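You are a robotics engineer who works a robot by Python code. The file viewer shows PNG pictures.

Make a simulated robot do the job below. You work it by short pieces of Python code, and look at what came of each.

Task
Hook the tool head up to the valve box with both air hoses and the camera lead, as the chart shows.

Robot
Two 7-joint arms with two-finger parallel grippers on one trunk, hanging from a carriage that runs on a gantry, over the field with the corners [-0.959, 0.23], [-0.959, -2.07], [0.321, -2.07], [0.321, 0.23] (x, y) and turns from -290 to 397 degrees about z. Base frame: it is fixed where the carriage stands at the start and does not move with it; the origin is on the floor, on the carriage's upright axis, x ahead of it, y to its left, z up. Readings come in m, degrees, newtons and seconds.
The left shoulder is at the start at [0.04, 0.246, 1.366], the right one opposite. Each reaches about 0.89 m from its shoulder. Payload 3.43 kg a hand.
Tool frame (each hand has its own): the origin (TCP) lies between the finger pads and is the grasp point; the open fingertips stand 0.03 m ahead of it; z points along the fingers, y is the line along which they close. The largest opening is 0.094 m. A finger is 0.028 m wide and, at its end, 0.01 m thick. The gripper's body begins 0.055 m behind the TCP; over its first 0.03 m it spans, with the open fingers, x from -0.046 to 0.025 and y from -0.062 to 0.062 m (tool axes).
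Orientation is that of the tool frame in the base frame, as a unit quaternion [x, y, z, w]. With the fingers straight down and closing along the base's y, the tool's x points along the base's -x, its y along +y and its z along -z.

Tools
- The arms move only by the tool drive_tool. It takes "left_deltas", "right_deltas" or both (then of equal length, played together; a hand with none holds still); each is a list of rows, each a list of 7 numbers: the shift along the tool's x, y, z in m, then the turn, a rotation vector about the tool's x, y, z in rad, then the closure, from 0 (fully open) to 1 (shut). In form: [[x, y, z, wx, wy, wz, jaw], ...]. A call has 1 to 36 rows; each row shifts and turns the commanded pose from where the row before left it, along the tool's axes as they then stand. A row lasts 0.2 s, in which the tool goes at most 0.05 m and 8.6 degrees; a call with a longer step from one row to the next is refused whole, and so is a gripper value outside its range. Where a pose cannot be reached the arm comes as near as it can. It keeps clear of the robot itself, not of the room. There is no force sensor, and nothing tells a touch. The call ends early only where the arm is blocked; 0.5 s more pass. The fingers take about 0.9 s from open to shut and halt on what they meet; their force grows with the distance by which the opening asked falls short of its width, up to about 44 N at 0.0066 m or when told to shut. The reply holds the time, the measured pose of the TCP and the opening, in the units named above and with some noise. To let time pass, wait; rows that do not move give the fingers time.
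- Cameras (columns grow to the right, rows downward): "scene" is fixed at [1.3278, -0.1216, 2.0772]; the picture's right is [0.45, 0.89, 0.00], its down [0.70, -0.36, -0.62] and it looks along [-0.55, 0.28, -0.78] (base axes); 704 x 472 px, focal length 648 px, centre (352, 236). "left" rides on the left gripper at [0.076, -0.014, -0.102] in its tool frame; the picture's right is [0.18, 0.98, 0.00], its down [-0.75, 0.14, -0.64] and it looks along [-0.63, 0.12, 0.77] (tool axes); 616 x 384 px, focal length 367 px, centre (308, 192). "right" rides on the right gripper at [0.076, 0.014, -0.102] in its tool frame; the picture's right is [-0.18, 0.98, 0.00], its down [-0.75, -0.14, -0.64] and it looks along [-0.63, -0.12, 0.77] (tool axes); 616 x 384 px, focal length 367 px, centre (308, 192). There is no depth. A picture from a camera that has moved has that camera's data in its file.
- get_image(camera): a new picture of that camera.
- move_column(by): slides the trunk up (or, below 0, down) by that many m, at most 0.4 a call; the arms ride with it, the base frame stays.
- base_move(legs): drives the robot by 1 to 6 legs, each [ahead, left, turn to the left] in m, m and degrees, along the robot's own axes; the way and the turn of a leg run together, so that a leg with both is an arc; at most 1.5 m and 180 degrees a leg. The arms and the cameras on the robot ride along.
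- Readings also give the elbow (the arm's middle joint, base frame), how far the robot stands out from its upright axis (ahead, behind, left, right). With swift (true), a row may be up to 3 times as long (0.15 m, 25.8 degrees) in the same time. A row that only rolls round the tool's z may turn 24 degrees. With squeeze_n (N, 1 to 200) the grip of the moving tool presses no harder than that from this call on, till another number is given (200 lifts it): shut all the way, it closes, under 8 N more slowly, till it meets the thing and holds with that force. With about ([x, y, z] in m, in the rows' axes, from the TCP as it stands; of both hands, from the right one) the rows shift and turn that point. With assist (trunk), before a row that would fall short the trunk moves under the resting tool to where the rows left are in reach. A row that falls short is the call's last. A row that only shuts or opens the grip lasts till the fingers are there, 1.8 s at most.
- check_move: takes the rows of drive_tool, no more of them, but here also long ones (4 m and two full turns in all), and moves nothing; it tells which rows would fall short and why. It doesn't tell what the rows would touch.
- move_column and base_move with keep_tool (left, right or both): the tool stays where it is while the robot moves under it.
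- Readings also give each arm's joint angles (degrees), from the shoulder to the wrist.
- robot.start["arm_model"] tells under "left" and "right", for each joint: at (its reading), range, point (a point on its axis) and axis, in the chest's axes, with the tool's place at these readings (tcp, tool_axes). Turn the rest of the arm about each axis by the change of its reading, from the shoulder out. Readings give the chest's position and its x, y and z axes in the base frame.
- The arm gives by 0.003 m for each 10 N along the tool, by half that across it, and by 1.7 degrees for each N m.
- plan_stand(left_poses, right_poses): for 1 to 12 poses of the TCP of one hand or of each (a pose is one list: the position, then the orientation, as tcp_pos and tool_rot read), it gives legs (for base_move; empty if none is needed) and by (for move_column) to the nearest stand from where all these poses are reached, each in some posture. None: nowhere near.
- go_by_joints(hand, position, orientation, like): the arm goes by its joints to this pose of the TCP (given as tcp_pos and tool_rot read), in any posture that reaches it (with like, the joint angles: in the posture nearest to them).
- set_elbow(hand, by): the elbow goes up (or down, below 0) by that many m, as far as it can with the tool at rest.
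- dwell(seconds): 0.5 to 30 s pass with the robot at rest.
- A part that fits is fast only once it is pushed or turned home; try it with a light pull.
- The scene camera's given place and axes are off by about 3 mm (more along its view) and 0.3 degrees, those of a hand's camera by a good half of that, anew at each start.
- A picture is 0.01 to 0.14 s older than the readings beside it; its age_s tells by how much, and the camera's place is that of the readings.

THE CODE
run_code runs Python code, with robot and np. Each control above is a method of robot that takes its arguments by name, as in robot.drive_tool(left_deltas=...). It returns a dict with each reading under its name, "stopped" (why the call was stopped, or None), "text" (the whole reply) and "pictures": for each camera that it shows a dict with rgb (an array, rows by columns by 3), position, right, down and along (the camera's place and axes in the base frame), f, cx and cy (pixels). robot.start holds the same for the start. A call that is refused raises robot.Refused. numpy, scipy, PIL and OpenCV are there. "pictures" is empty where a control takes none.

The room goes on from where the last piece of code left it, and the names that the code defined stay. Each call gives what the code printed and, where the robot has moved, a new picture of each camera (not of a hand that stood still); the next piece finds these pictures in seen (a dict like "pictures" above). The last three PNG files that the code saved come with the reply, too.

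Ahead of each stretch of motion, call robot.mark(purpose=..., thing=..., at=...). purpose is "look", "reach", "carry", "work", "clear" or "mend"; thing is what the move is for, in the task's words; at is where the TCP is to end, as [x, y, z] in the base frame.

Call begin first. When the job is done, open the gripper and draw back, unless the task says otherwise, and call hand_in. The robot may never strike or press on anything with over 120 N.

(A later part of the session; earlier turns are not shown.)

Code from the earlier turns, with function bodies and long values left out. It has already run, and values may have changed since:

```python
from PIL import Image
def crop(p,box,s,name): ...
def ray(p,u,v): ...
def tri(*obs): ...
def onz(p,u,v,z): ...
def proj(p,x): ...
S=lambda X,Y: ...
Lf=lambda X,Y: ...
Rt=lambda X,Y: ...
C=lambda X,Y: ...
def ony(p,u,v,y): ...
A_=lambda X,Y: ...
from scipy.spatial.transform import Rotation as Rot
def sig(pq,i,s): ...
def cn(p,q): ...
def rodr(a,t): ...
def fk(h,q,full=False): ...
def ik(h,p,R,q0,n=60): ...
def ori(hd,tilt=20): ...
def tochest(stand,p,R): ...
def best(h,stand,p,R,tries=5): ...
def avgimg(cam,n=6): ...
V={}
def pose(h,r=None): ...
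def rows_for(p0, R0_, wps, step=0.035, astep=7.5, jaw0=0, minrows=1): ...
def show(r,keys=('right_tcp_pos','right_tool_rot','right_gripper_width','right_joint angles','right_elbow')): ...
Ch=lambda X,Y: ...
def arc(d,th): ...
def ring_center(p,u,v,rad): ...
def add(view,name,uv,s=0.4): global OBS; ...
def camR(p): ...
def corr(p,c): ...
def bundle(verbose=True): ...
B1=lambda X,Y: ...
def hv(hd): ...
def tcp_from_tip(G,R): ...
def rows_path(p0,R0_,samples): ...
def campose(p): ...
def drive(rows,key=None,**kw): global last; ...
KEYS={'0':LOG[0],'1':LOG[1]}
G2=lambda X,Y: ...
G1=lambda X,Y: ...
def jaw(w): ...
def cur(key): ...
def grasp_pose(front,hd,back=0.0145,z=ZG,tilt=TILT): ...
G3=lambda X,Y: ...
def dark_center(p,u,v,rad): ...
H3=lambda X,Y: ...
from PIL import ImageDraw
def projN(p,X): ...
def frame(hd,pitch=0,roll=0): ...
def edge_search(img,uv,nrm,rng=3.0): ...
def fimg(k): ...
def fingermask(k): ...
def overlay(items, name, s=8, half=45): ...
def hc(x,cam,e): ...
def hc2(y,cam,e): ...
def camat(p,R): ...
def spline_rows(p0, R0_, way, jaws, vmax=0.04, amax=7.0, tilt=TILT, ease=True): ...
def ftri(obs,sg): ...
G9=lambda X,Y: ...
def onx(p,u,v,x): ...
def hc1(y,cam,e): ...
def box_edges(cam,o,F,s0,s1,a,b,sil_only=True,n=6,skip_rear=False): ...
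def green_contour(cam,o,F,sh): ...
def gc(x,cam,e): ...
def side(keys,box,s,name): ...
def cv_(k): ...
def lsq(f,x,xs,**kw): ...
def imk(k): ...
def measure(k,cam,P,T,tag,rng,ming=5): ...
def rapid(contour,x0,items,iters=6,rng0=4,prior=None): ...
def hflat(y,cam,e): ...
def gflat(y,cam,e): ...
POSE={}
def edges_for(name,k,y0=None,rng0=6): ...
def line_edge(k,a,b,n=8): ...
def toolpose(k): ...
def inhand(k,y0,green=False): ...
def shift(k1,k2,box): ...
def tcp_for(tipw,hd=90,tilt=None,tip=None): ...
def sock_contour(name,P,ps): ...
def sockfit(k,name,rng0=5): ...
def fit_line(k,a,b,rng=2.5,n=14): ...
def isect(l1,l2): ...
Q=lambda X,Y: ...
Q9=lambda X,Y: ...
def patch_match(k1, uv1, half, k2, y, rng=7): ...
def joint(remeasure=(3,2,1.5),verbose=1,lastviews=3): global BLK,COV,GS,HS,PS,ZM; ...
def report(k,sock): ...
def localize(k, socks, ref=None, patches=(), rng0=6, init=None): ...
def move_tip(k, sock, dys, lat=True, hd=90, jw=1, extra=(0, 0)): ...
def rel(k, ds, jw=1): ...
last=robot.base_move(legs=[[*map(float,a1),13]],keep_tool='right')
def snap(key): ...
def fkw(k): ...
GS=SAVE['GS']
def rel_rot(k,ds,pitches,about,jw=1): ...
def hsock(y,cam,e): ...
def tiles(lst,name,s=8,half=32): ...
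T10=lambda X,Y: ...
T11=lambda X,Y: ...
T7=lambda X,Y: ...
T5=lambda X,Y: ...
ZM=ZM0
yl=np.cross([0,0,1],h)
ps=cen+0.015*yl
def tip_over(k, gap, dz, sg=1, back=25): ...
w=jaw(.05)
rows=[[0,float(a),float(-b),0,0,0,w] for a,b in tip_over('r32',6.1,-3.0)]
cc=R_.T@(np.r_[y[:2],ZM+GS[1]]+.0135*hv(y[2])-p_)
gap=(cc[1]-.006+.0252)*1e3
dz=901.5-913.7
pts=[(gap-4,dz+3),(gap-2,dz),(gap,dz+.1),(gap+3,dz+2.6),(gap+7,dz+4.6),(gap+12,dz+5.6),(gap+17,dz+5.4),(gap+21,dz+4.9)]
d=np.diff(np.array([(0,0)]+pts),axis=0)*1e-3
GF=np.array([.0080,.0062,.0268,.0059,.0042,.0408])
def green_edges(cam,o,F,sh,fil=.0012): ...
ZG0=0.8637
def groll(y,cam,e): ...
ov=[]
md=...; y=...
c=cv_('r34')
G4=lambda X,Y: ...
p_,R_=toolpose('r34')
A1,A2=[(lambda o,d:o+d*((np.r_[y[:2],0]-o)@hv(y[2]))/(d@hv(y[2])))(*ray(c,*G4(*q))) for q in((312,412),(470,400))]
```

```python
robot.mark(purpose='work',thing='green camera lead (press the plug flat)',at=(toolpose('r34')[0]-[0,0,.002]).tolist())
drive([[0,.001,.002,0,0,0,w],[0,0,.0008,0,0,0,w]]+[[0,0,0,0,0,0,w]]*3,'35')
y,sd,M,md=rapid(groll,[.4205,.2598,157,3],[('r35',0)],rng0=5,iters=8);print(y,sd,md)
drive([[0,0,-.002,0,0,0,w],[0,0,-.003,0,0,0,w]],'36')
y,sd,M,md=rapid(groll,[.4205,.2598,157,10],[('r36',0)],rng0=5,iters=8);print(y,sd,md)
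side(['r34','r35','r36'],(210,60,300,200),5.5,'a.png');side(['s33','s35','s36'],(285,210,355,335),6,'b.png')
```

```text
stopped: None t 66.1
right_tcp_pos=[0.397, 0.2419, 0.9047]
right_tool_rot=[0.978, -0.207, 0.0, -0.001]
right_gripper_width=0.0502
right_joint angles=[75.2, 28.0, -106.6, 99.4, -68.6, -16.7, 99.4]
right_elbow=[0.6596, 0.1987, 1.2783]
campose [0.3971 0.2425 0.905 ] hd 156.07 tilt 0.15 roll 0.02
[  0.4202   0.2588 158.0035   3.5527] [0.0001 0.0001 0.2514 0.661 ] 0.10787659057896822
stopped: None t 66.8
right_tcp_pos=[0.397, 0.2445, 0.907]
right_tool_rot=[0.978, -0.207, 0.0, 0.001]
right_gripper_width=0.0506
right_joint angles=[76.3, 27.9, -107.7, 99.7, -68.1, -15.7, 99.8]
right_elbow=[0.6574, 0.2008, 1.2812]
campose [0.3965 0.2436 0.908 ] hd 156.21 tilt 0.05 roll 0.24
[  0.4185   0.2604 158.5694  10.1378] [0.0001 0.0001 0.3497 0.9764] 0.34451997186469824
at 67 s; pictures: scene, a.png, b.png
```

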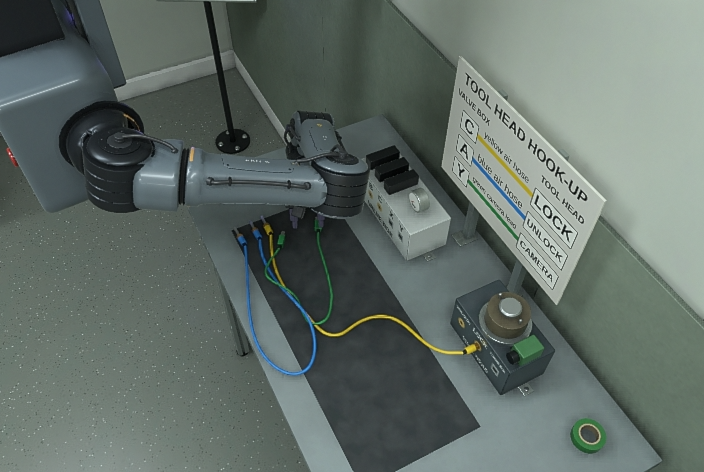

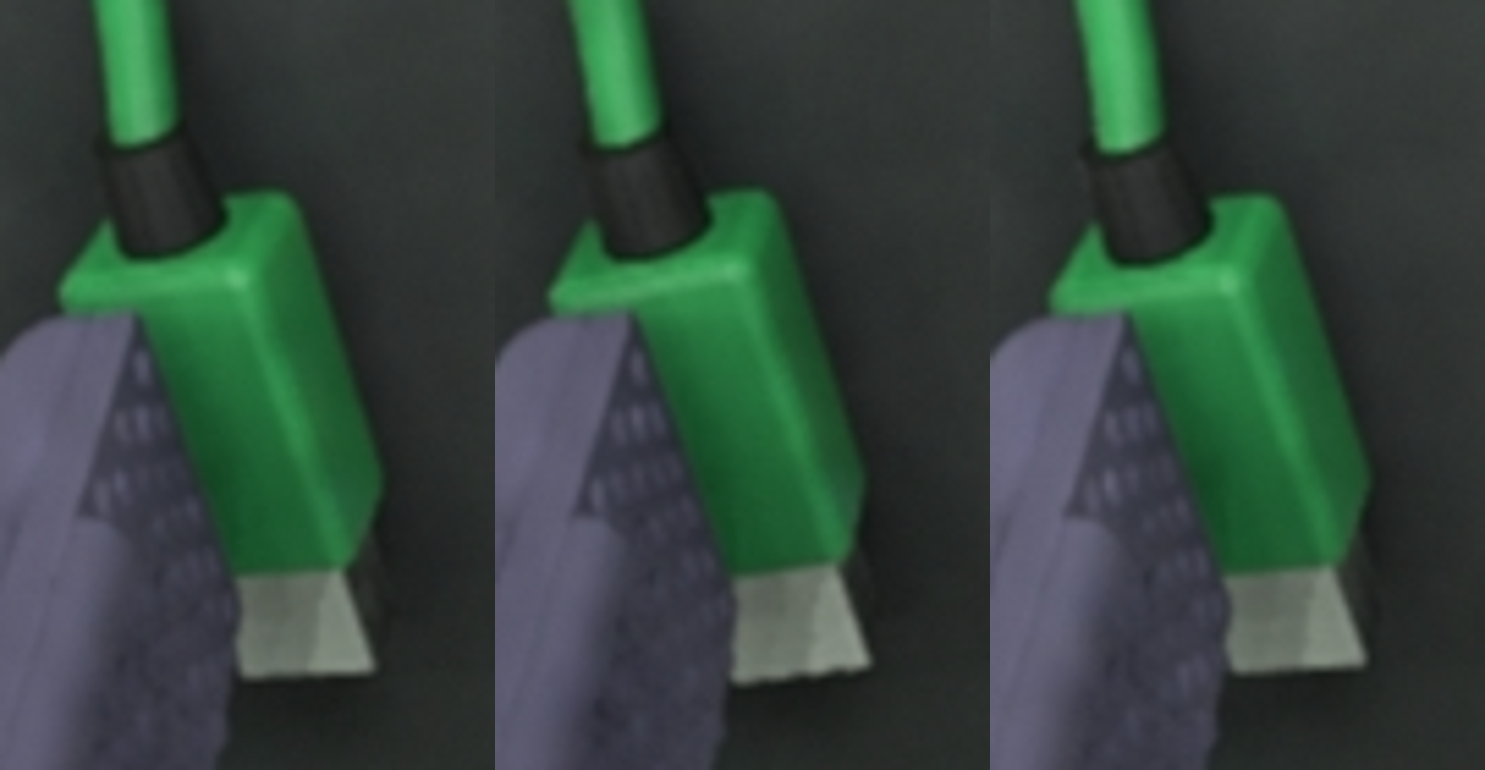

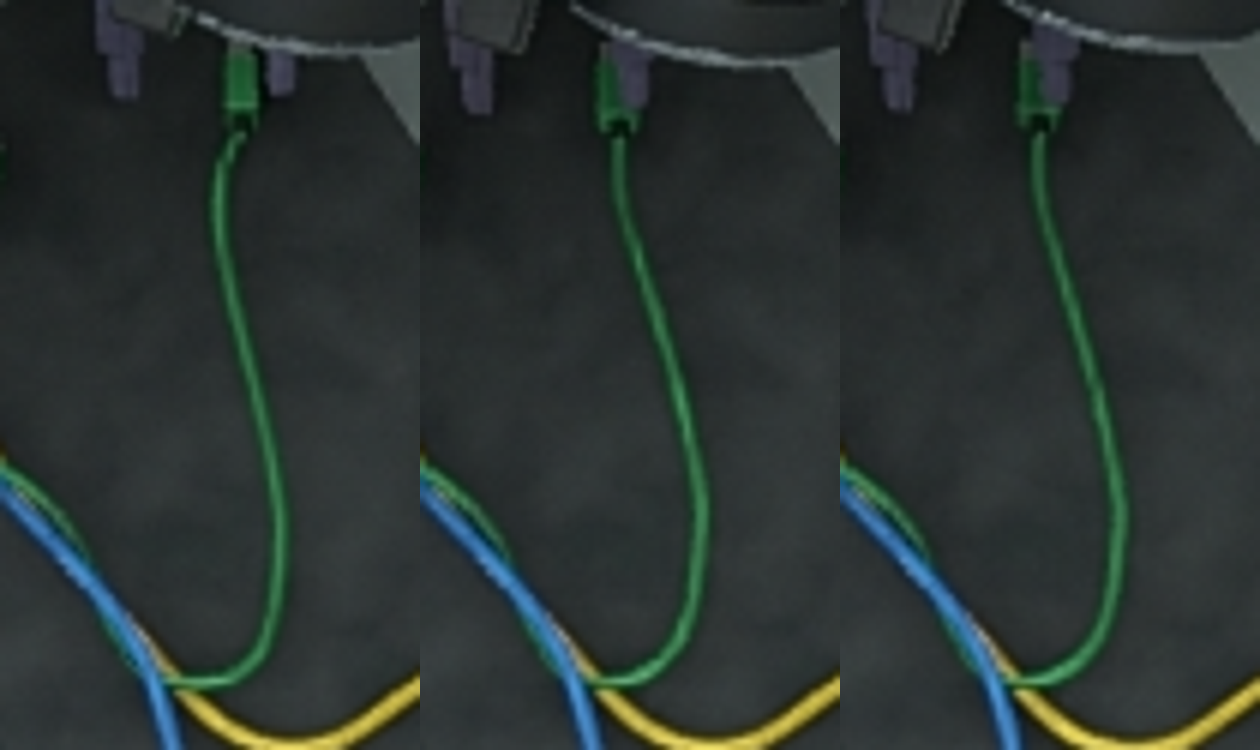

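```python
ez=np.array([0,0,1.]);ZT=0.0287
def lean_R(hd,psi,tilt=0):
    return Rot.from_rotvec(hv(hd)*np.radians(psi)).as_matrix()@ori(hd,tilt)
Rchk=lean_R(156.1,20);print(Rchk[:,1],Rchk[:,2],yl)
p_,R_=toolpose('r36');Lw=p_+R_@[0,-.0256,ZT]
O=Lw-0.006*yl-0.0136*ez   # plug's left-bottom edge
def cage(xz,psi,wmm,which='L'):
    R=lean_R(156.1,psi);s=-1 if which=='L' else 1
    return O+xz[0]*1e-3*yl+xz[1]*1e-3*ez-R@[0,s*(wmm/2+.3)*1e-3,ZT],R
n=11;ws=np.linspace(50.5,4,n+1)[1:];smp=[]
wj=np.r_[ws,4,4];wh=np.r_[50.5,np.linspace(50.5,4,n+1)[1:]+2.1,4]   # the hand follows the jaw command 0.3 s later
for i in range(n+2):
    f=min(1,(i+1)/6);smp.append((*cage((6+2*f,13.6-1.2*f),8*f,wh[i]),jaw(wj[i]*1e-3)))
rows=rows_path(p_,R_,smp)
extra=rows_path(smp[-1][0],smp[-1][1],[(*cage((11,13),a,15,'R'),.84) for a in(2,9,16,22)])
print(robot.check_move(right_deltas=rows+extra)['text'])
```

```text
[-0.3807 -0.8591  0.342 ] [-0.1386 -0.3127 -0.9397] [-0.4051 -0.9143  0.    ]
every row is in reach
at 67 s; pictures: scene
```

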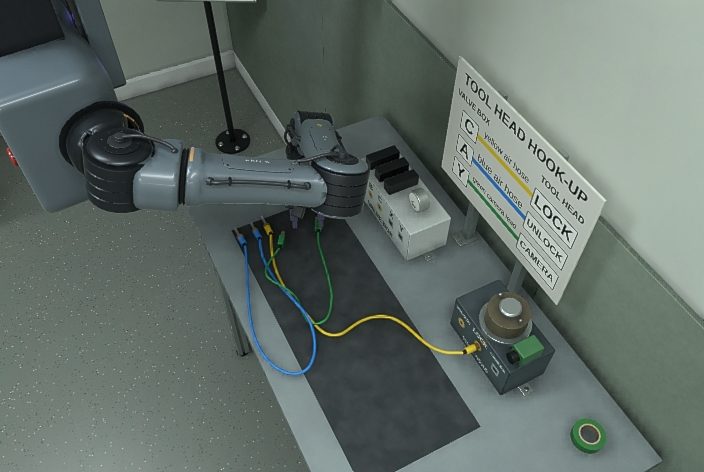

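```python
robot.mark(purpose='mend',thing='green camera lead (keep the plug flat and get the fingers round it)',at=smp[-1][0].tolist())
drive(rows,'37');CMD=smp[-1][:2]
def plug_rel(k,y0):
    y,sd,M,md=rapid(groll,y0,[(k,0)],rng0=5,iters=8);p_,R_=toolpose(k);wd=KEYS[k]['right_gripper_width'];r=np.radians(y[3])
    c=np.r_[y[:2],0]+.0135*hv(y[2]);left=(c@yl)-(GF[0]*np.cos(r)-GF[1]*np.sin(r))
    out=[((p_+R_@[0,s*(wd/2+.0003),ZT])@yl-left,(p_+R_@[0,s*(wd/2+.0003),ZT])[2]-.8656) for s in(-1,1)]
    print(k,y,'md',round(md,2),M[0][4].sum(),'L,R mm',(np.array(out)*1e3).round(1).tolist());overlay([(k,groll(y,cv_(k),0)[0][M[0][5]],M[0][2][M[0][4]])],'b.png',s=7,half=58);return y
yy=plug_rel('r37',[.4195,.2595,157,5])
crop(V['r37'],(230,50,390,210),7,'a.png')
```

```text
stopped: None t 70.5
right_tcp_pos=[0.4072, 0.2658, 0.9071]
right_tool_rot=[0.976, -0.206, -0.016, 0.068]
right_gripper_width=0.0044
right_joint angles=[76.1, 29.2, -105.7, 91.7, -67.5, -4.7, 90.8]
right_elbow=[0.6623, 0.1961, 1.2809]
campose [0.4078 0.2658 0.9076] hd 156.21 tilt 0.25 roll 8.01
Traceback (most recent call last):
  File "code73", line 9, in <module>
    yy=plug_rel('r37',[.4195,.2595,157,5])
  File "code73", line 5, in plug_rel
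    y,sd,M,md=rapid(groll,y0,[(k,0)],rng0=5,iters=8);p_,R_=toolpose(k);wd=KEYS[k]['right_gripper_width'];r=np.radians(y[3])
                                                                          ~~~~^^^
KeyError: 'r37'
at 71 s; pictures: scene, right
```

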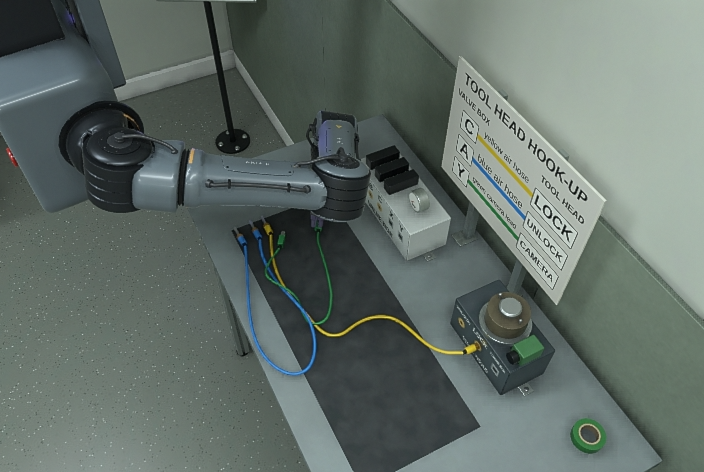

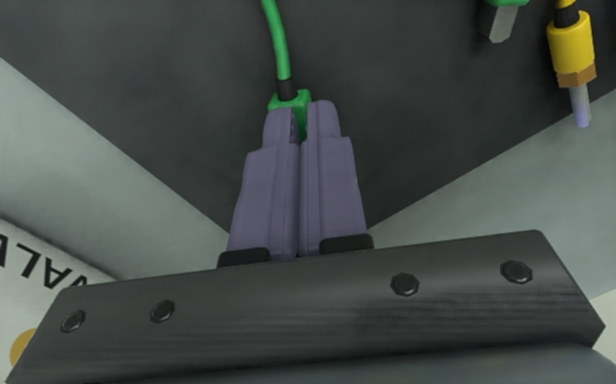

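```python
crop(V['r37'],(250,70,350,160),11,'a.png')
def plug_rel(k,y0):
    y,sd,M,md=rapid(groll,y0,[(k,0)],rng0=5,iters=8,prior=lambda y:np.r_[(y[2]-y0[2])/2]);p_,R_=toolpose(k);wd=KEYS[k[1:]]['right_gripper_width'];r=np.radians(y[3])
    c=np.r_[y[:2],0]+.0135*hv(y[2]);left=(c@yl)-(GF[0]*np.cos(r)-GF[1]*np.sin(r))
    out=[((p_+R_@[0,s*(wd/2+.0003),ZT])@yl-left,(p_+R_@[0,s*(wd/2+.0003),ZT])[2]-.8656) for s in(-1,1)]
    print(k,y,'md',round(md,2),M[0][4].sum(),'L,R mm',(np.array(out)*1e3).round(1).tolist());overlay([(k,groll(y,cv_(k),0)[0][M[0][5]],M[0][2][M[0][4]])],'b.png',s=7,half=58);return y
yy=plug_rel('r37',[.4195,.2595,157,5]);print(CMD[0])
```

```text
r37 [  0.4199   0.2602 159.5567  17.8219] md 0.1 9 L,R mm [[6.2, 13.2], [11.2, 13.9]]
[0.4066 0.2667 0.9067]
at 71 s; pictures: a.png, b.png
```

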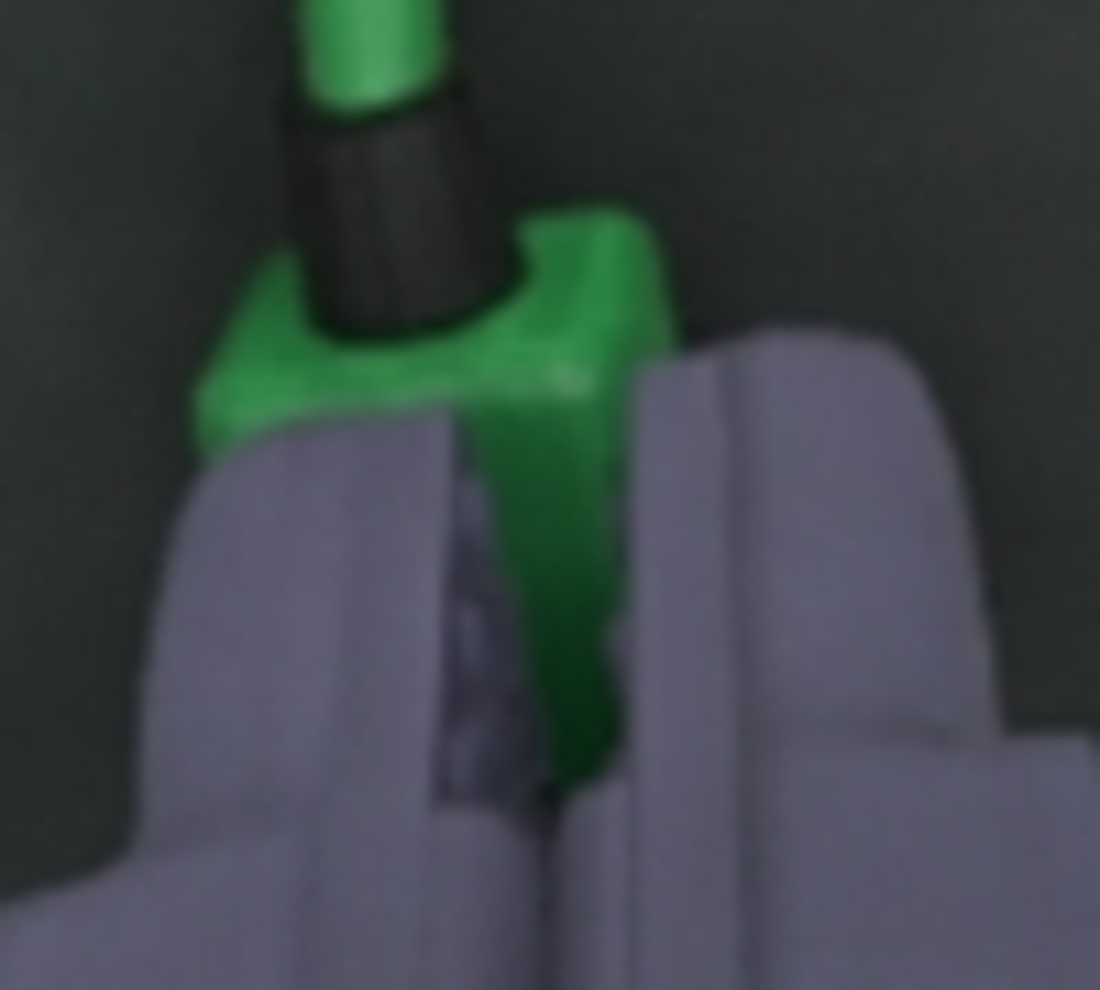

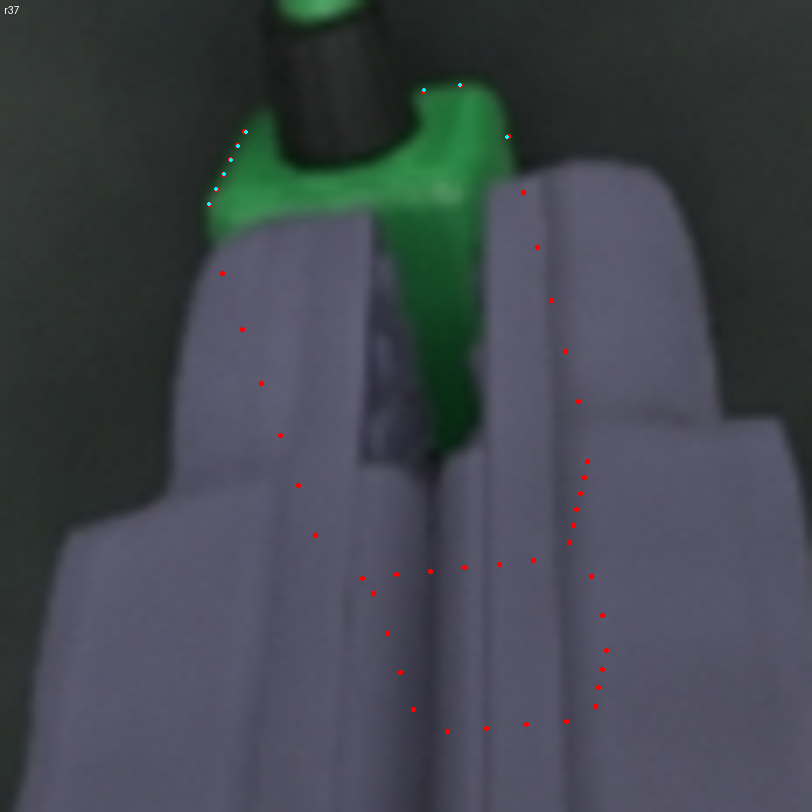

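```python
snap('37b')
crop(V['r37b'],(0,0,616,384),2,'a.png')
crop(V['r37b'],(230,150,400,330),6,'b.png')
crop(V['s37b'],(230,130,560,400),3.5,'c.png')
print(last['text'][:1500])
```

```text
clock: 70.5
left_tcp_pos: [0.0072, 0.4437, 1.294]
left_tool_rot: [0.739, -0.674, 0.001, -0.001]
left_gripper_width: 0.0938
left_joint angles: [120.6, 5.3, -144.1, 41.0, -84.0, 56.9, 113.3]
left_elbow: [0.0205, 0.1446, 1.5182]
right_tcp_pos: [0.4072, 0.2658, 0.9071]
right_tool_rot: [0.976, -0.206, -0.016, 0.068]
right_gripper_width: 0.0044
right_joint angles: [76.1, 29.2, -105.7, 91.7, -67.5, -4.7, 90.8]
right_elbow: [0.6623, 0.1961, 1.2809]
right joints allow a turn about the tool's z of: [80.0, -280.0]
trunk travel left (down, up): [-0.519, 0.262]
robot x, y, heading: [0.3119, -0.1741, 95.1]
stands out: [0.696, 0.094, 0.338, 0.462]
chest position: [0.3116, -0.1762, 1.3657]
chest axes: [[-0.092, 0.9958, -0.0001], [-0.9958, -0.092, 0.0001], [0.0, 0.0001, 1.0]]
at 71 s; pictures: a.png, b.png, c.png
```

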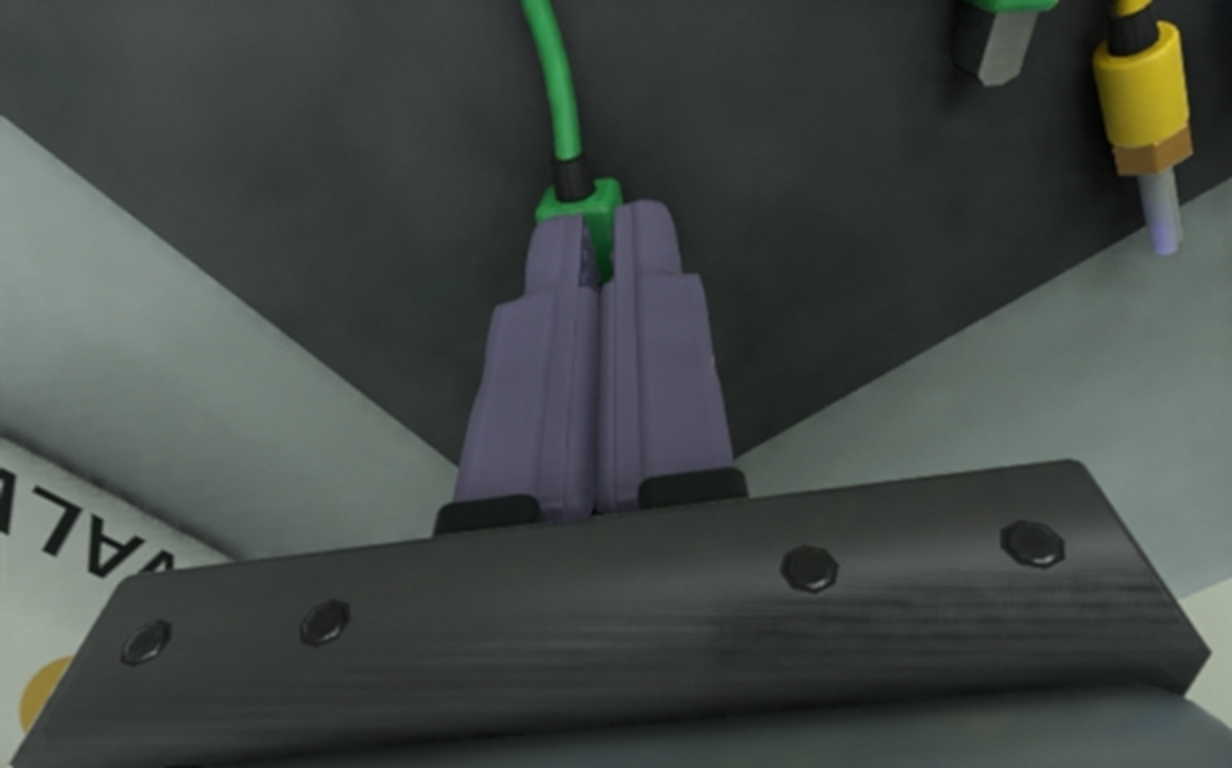

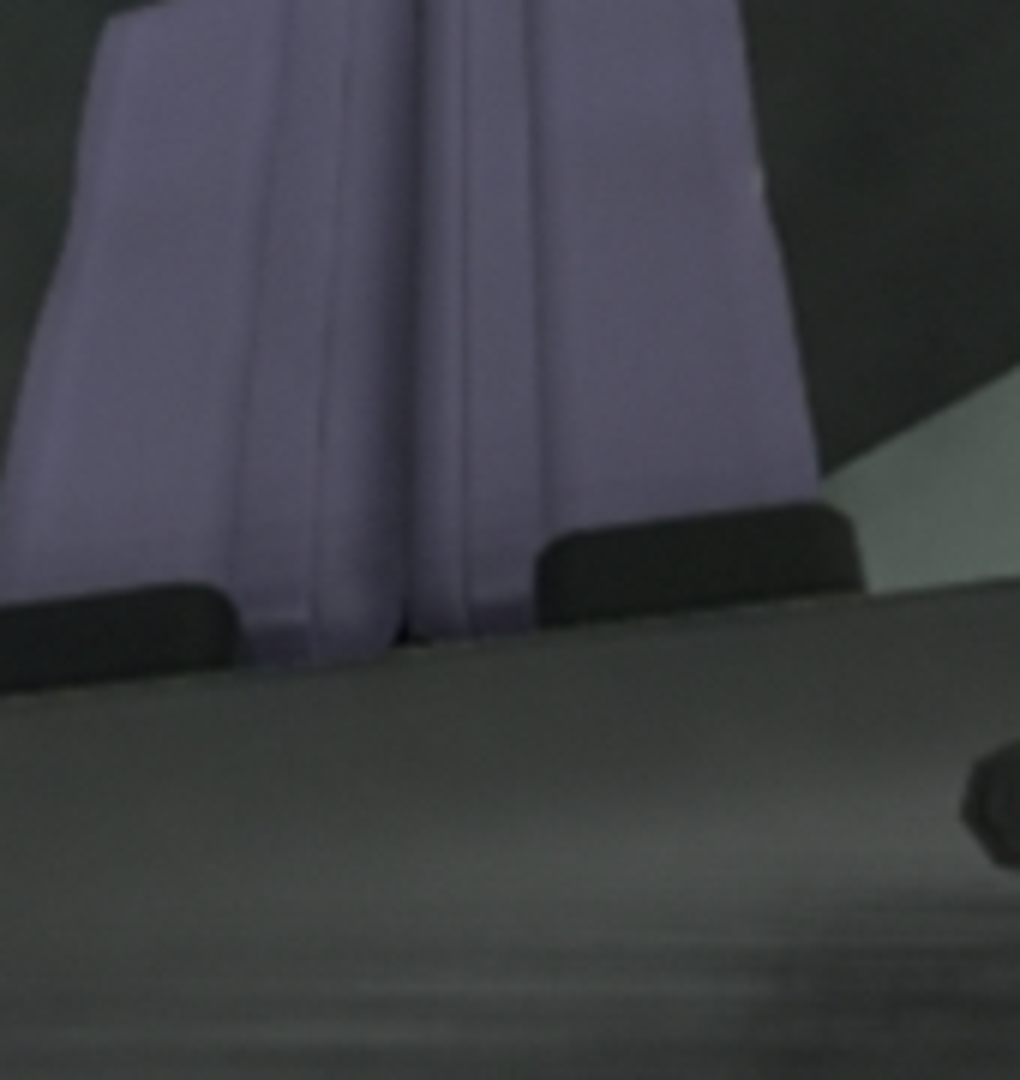

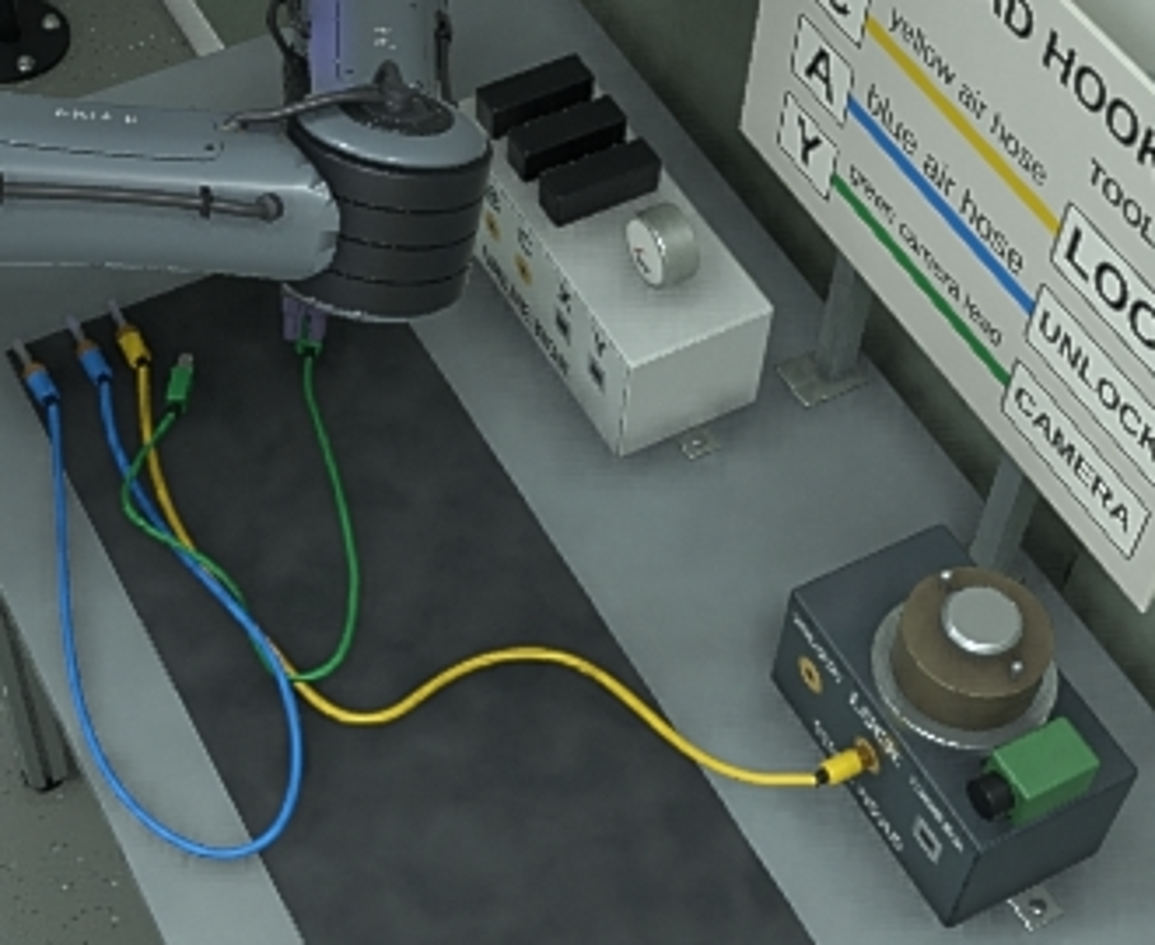

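```python
print(list(V.keys())[-30:])
ks=[k for k in V if k.startswith('r')][-7:]
print(ks)
side(ks[:4],(245,55,355,165),4,'a.png')
side(ks[3:],(245,55,355,165),4,'b.png')
crop(V['r37b'],(245,55,355,165),9,'c.png')
print(GF,ZG0,ZM,ZT)
```

```text
['r24', 's24', 'r25', 's25', 'r26', 's26', 'r27', 's27', 'r28', 's28', 'r29', 's29', 'r30', 's30', 'r31', 's31', 'r32', 's32', 'r33', 's33', 'r34', 's34', 'r35', 's35', 'r36', 's36', 'r37', 's37', 'r37b', 's37b']
['r32', 'r33', 'r34', 'r35', 'r36', 'r37', 'r37b']
[0.008  0.0062 0.0268 0.0059 0.0042 0.0408] 0.8637 0.8649786998393328 0.0287
at 71 s; pictures: a.png, b.png, c.png
```

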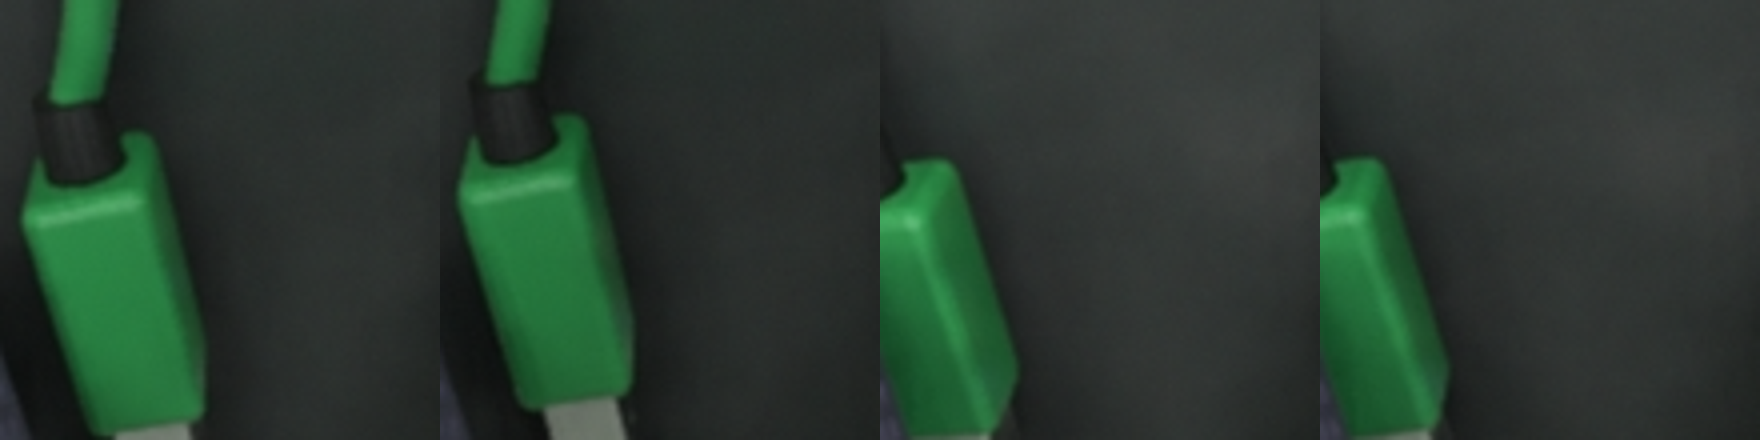

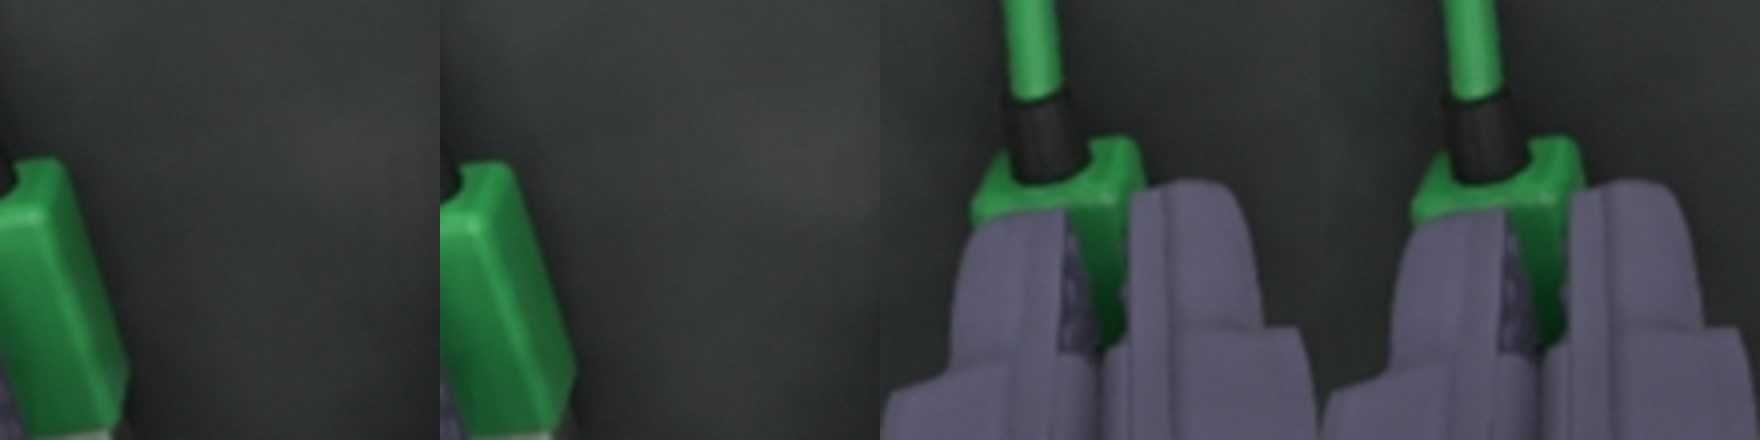

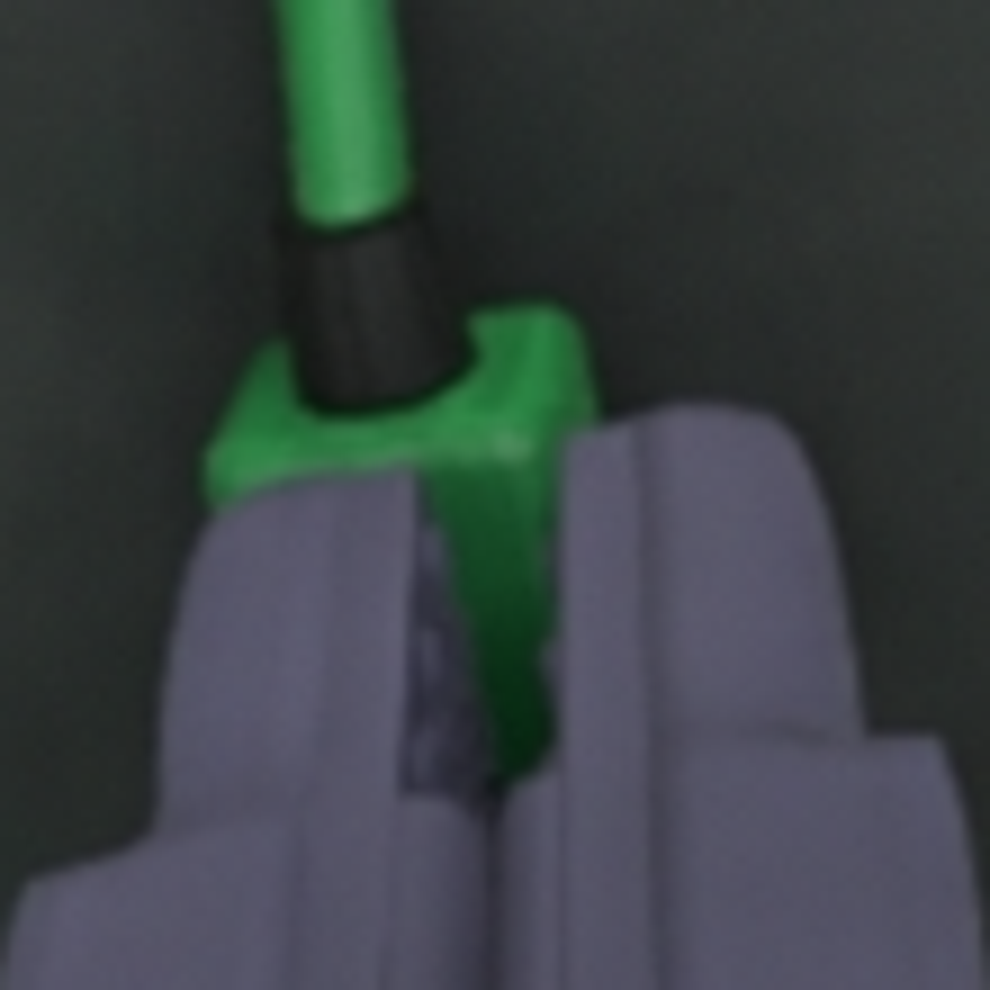

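```python
side(['r31','r32','r33'],(190,55,345,205),3.6,'a.png')
side(['r34','r35','r36'],(190,55,345,205),3.6,'b.png')
for k in ['30','31','32','33','34','35','36','37']:
    p,R=cur(k);print(k,p.round(4),KEYS[k]['right_gripper_width'], np.degrees(np.arcsin(R[2,1])).round(1), ((p-O)@yl*1e3).round(1))
```

```text
30 [0.8716 0.378  0.9406] 0.0122 -0.1 -283.9
31 [0.8675 0.3476 0.9727] 0.0604 -0.0 -254.4
32 [0.4097 0.2696 0.908 ] 0.0505 0.2 2.3
33 [0.4074 0.2671 0.914 ] 0.0505 0.2 5.5
34 [0.398  0.2436 0.9071] 0.0504 0.1 30.8
35 [0.3971 0.2425 0.905 ] 0.0502 0.0 32.2
36 [0.3965 0.2436 0.908 ] 0.0506 0.2 31.5
37 [0.4078 0.2658 0.9076] 0.0044 8.0 6.6
at 71 s; pictures: a.png, b.png
```

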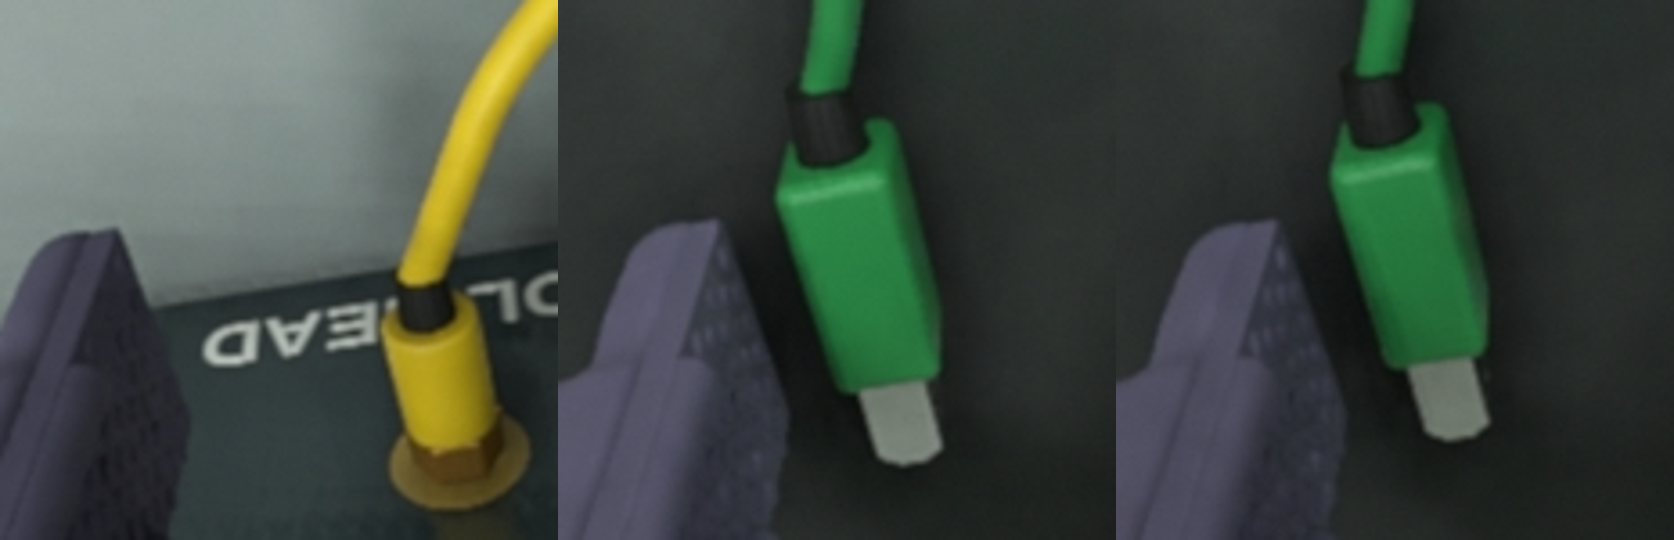

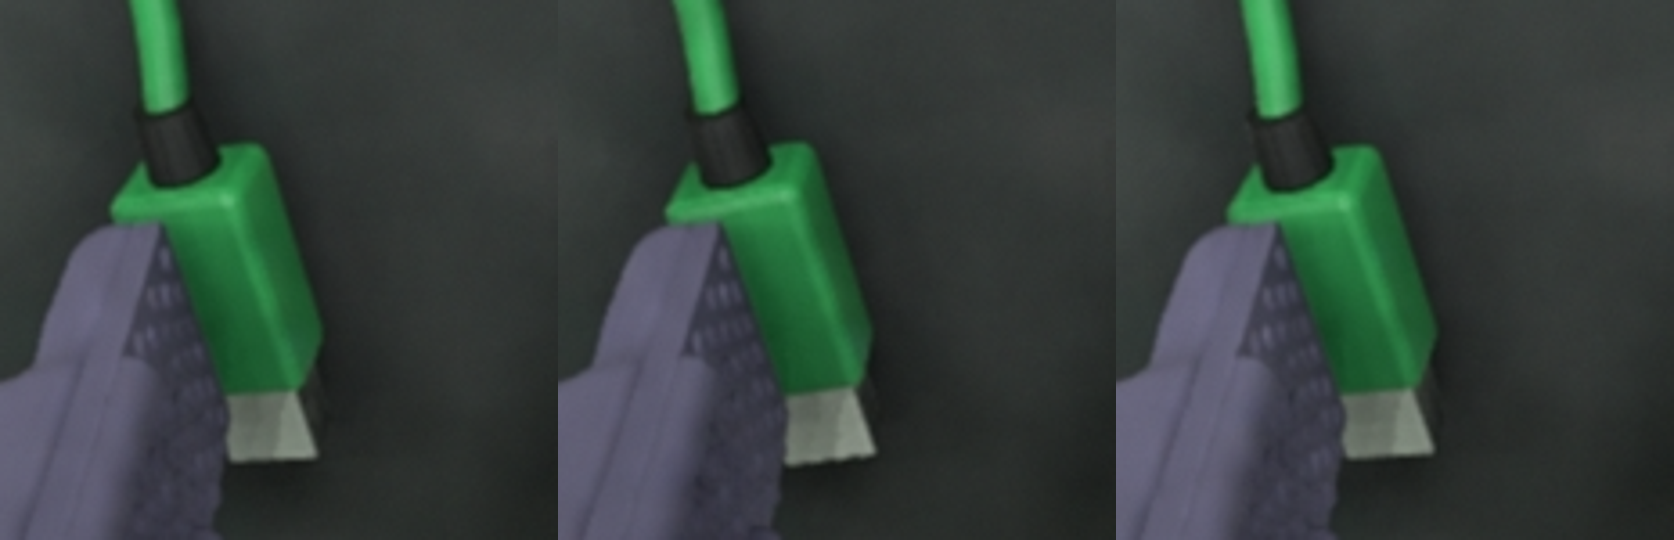

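```python
def avg_snap(key,n=6):
    ps=[robot.get_image(camera='right')['pictures']['right'] for _ in range(n)]
    d=dict(ps[0]);d['rgb']=np.mean([p['rgb'].astype(float) for p in ps],0).round().astype(np.uint8)
    for f in ['position','right','down','along']:
        d[f]=np.mean([p[f] for p in ps],0)
    print('pos sd',np.std([p['position'] for p in ps],0))
    V['r'+key]=d;KEYS[key]=last
avg_snap('37c')
print(cur('37c')[0], cur('37b')[0], cur('37')[0])
```

```text
pos sd [0. 0. 0.]
[0.4078 0.2658 0.9076] [0.4078 0.2658 0.9076] [0.4078 0.2658 0.9076]
at 71 s; pictures: none, as the robot has not moved
```

```python
def draw(k,segs,box,s,name,pts=()):
    im=Image.fromarray(V[k]['rgb']).crop(box).resize((int((box[2]-box[0])*s),int((box[3]-box[1])*s)),Image.BICUBIC);dr=ImageDraw.Draw(im);cam=cv_(k)
    for a,b,col in segs:
        uv=(projN(cam,np.array([a,b]))-box[:2])*s;dr.line([*uv[0],*uv[1]],fill=col,width=1)
    for a,col in pts:
        uv=((projN(cam,np.array([a]))-box[:2])*s)[0];dr.ellipse([uv[0]-3,uv[1]-3,uv[0]+3,uv[1]+3],fill=col)
    im.save(name)
def boxsegs(o,F,s0,s1,a,b,col):
    C=lambda i,j,k:o+F@[(s0,s1)[i],(-a,a)[j],(-b,b)[k]]
    S=[]
    for j in(0,1):
        for k in(0,1):S+=[(C(0,j,k),C(1,j,k),col),(C(j,0,k),C(j,1,k),col),(C(j,k,0),C(j,k,1),col)]
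    return S
def gpose(y):
    r=np.radians(y[3]);return np.r_[y[:2],ZG0+GF[0]*abs(np.sin(r))+GF[1]*abs(np.cos(r))],frame(y[2],0,y[3])
def gsegs(y):
    o,F=gpose(y);return boxsegs(o,F,0,GF[2],GF[0],GF[1],'red')+boxsegs(o,F,GF[2],GF[5],GF[3],GF[4],'orange')
def tipsegs(k,w):
    p,R=toolpose(k);S=[]
    for s in(-1,1):
        y=s*(w/2+.0003)
        S+=[(p+R@[.011,y,ZT],p+R@[-.011,y,ZT],'cyan'),(p+R@[.011,y,ZT],p+R@[.011,y,ZT-.012],'cyan'),(p+R@[.011,y,ZT],p+R@[.011,y+s*.008,ZT],'cyan')]
    return S
for k in ['r34','r35','r36']:
  for r0 in (-15,15):
    y,sd,M,e=rapid(groll,[0.420,0.260,158,r0],[(k,0)]);print(k,r0,y,sd,e,M[0][4].sum())
```

```text
r34 -15 [  0.4208   0.2577 154.1481 -22.6419] [0.0001 0.0001 0.2314 1.1486] 0.3274855094650454 19
r34 15 [  0.4205   0.2598 158.0772  13.7702] [0.0001 0.0001 0.2839 0.9566] 0.26590402675760916 25
r35 -15 [  0.4201   0.2587 157.1402   2.7298] [0.0001 0.0001 0.3515 0.7205] 0.19605727149463703 24
r35 15 [  0.4202   0.2588 158.0026   3.5573] [0.0001 0.0001 0.2513 0.6606] 0.10794298462120512 26
r36 -15 [  0.4185   0.2596 154.8642   5.4551] [0.0001 0.0001 0.2492 1.0356] 0.2240185656405108 18
r36 15 [  0.4184   0.2604 158.5349  10.5456] [0.0001 0.0001 0.3494 0.9023] 0.26329501724857546 25
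at 71 s; pictures: none, as the robot has not moved
```

```python
y35=rapid(groll,[0.420,0.260,158,5],[('r35',0)])[0]
draw('r35',gsegs(y35)+tipsegs('r35',.0502),(195,75,305,195),8,'a.png')
for r0 in (5,15,25):
    y,sd,M,e=rapid(groll,[0.420,0.260,158,r0],[('r37c',0)],prior=lambda x:np.array([(x[2]-158)/1.5]));print(r0,y,sd,e,M[0][4].sum())
draw('r37c',gsegs(y)+tipsegs('r37c',.0044),(250,65,350,165),9,'b.png')
```

```text
5 [  0.4199   0.2601 159.1768  17.6186] [0.0001 0.0003 1.5197 1.3791] 0.10827141398584987 9
15 [  0.4199   0.2601 159.1768  17.6186] [0.0001 0.0003 1.5196 1.3791] 0.10827120613796067 9
25 [  0.4199   0.2601 159.1768  17.6186] [0.0001 0.0003 1.5197 1.379 ] 0.10827008183554739 9
at 71 s; pictures: a.png, b.png
```

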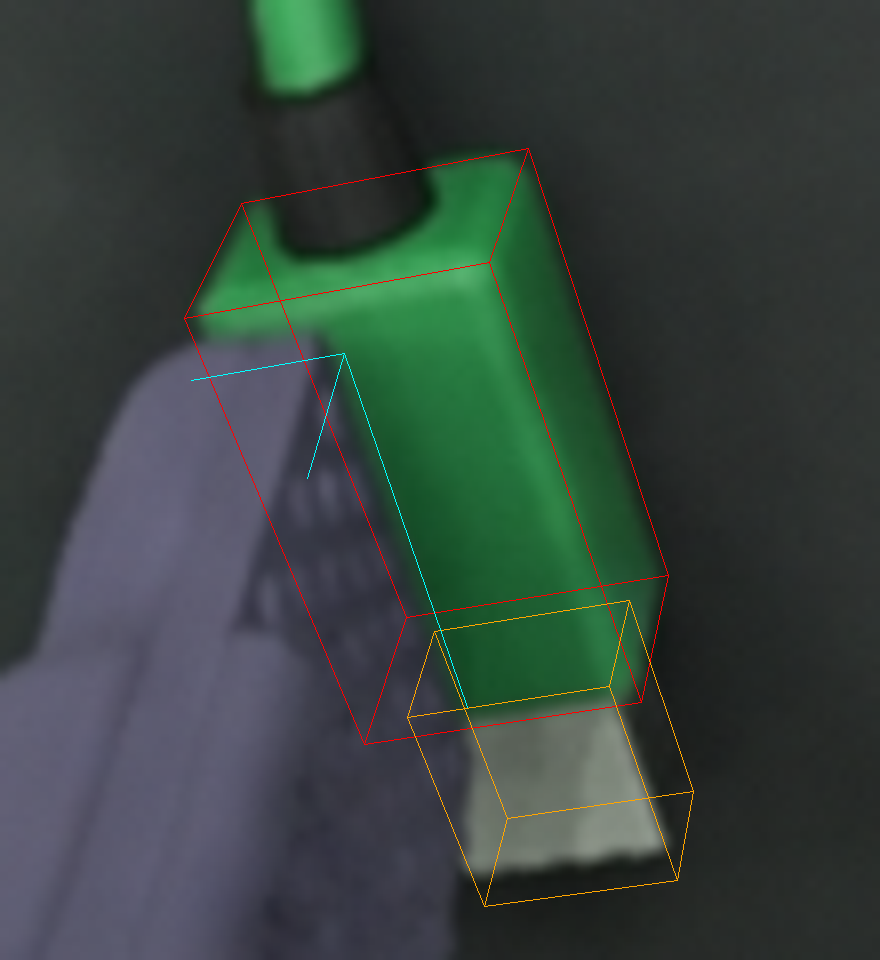

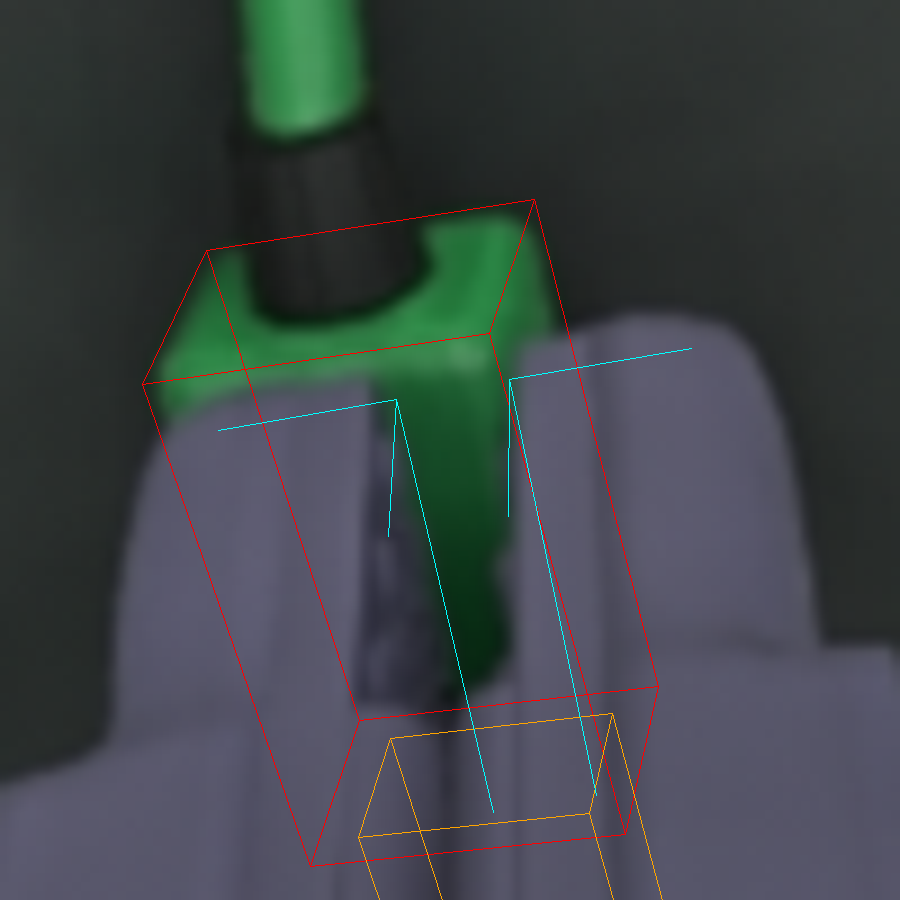

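```python
def tipP(pose,w,s):  # s=-1 left, +1 right
    return pose[0]+pose[1]@[0,s*w/2*1e-3,ZT]
def at_tip(P,hd,psi,tilt,w,s):
    R=lean_R(hd,psi,tilt);return P-R@[0,s*w/2*1e-3,ZT],R
L0=tipP(CMD,4.4,-1)
S=[]
for f in (.4,.8,1):
    S.append((*at_tip(L0+f*(.0025*yl-.0018*ez),156.1,8,0,4.4,-1),jaw(.0044)))
L1=L0+.0025*yl-.0018*ez
for w in (4.4,2.6,0.8,0.8):
    S.append((*at_tip(L1,156.1,8,0,w,-1),jaw(.0008)))
for psi in (5,2,-1):
    S.append((*at_tip(L1,156.1,psi,0,0.8,-1),jaw(.0008)))
robot.mark(purpose='work',thing='green camera lead plug (roll it flat for the socket)',at=[float(x) for x in S[-1][0]])
drive(rows_path(*CMD,S),'38');CMD=S[-1][:2]
crop(V['r38'],(250,65,350,165),9,'a.png')
```

```text
stopped: None t 72.9
right_tcp_pos=[0.4047, 0.2615, 0.9051]
right_tool_rot=[0.978, -0.207, 0.001, -0.011]
right_gripper_width=0.0
right_joint angles=[76.2, 28.5, -107.3, 97.4, -67.6, -16.3, 97.1]
right_elbow=[0.6626, 0.199, 1.2815]
campose [0.4064 0.2604 0.9059] hd 156.04 tilt 0.27 roll -1.19
at 73 s; pictures: scene, right, a.png
```

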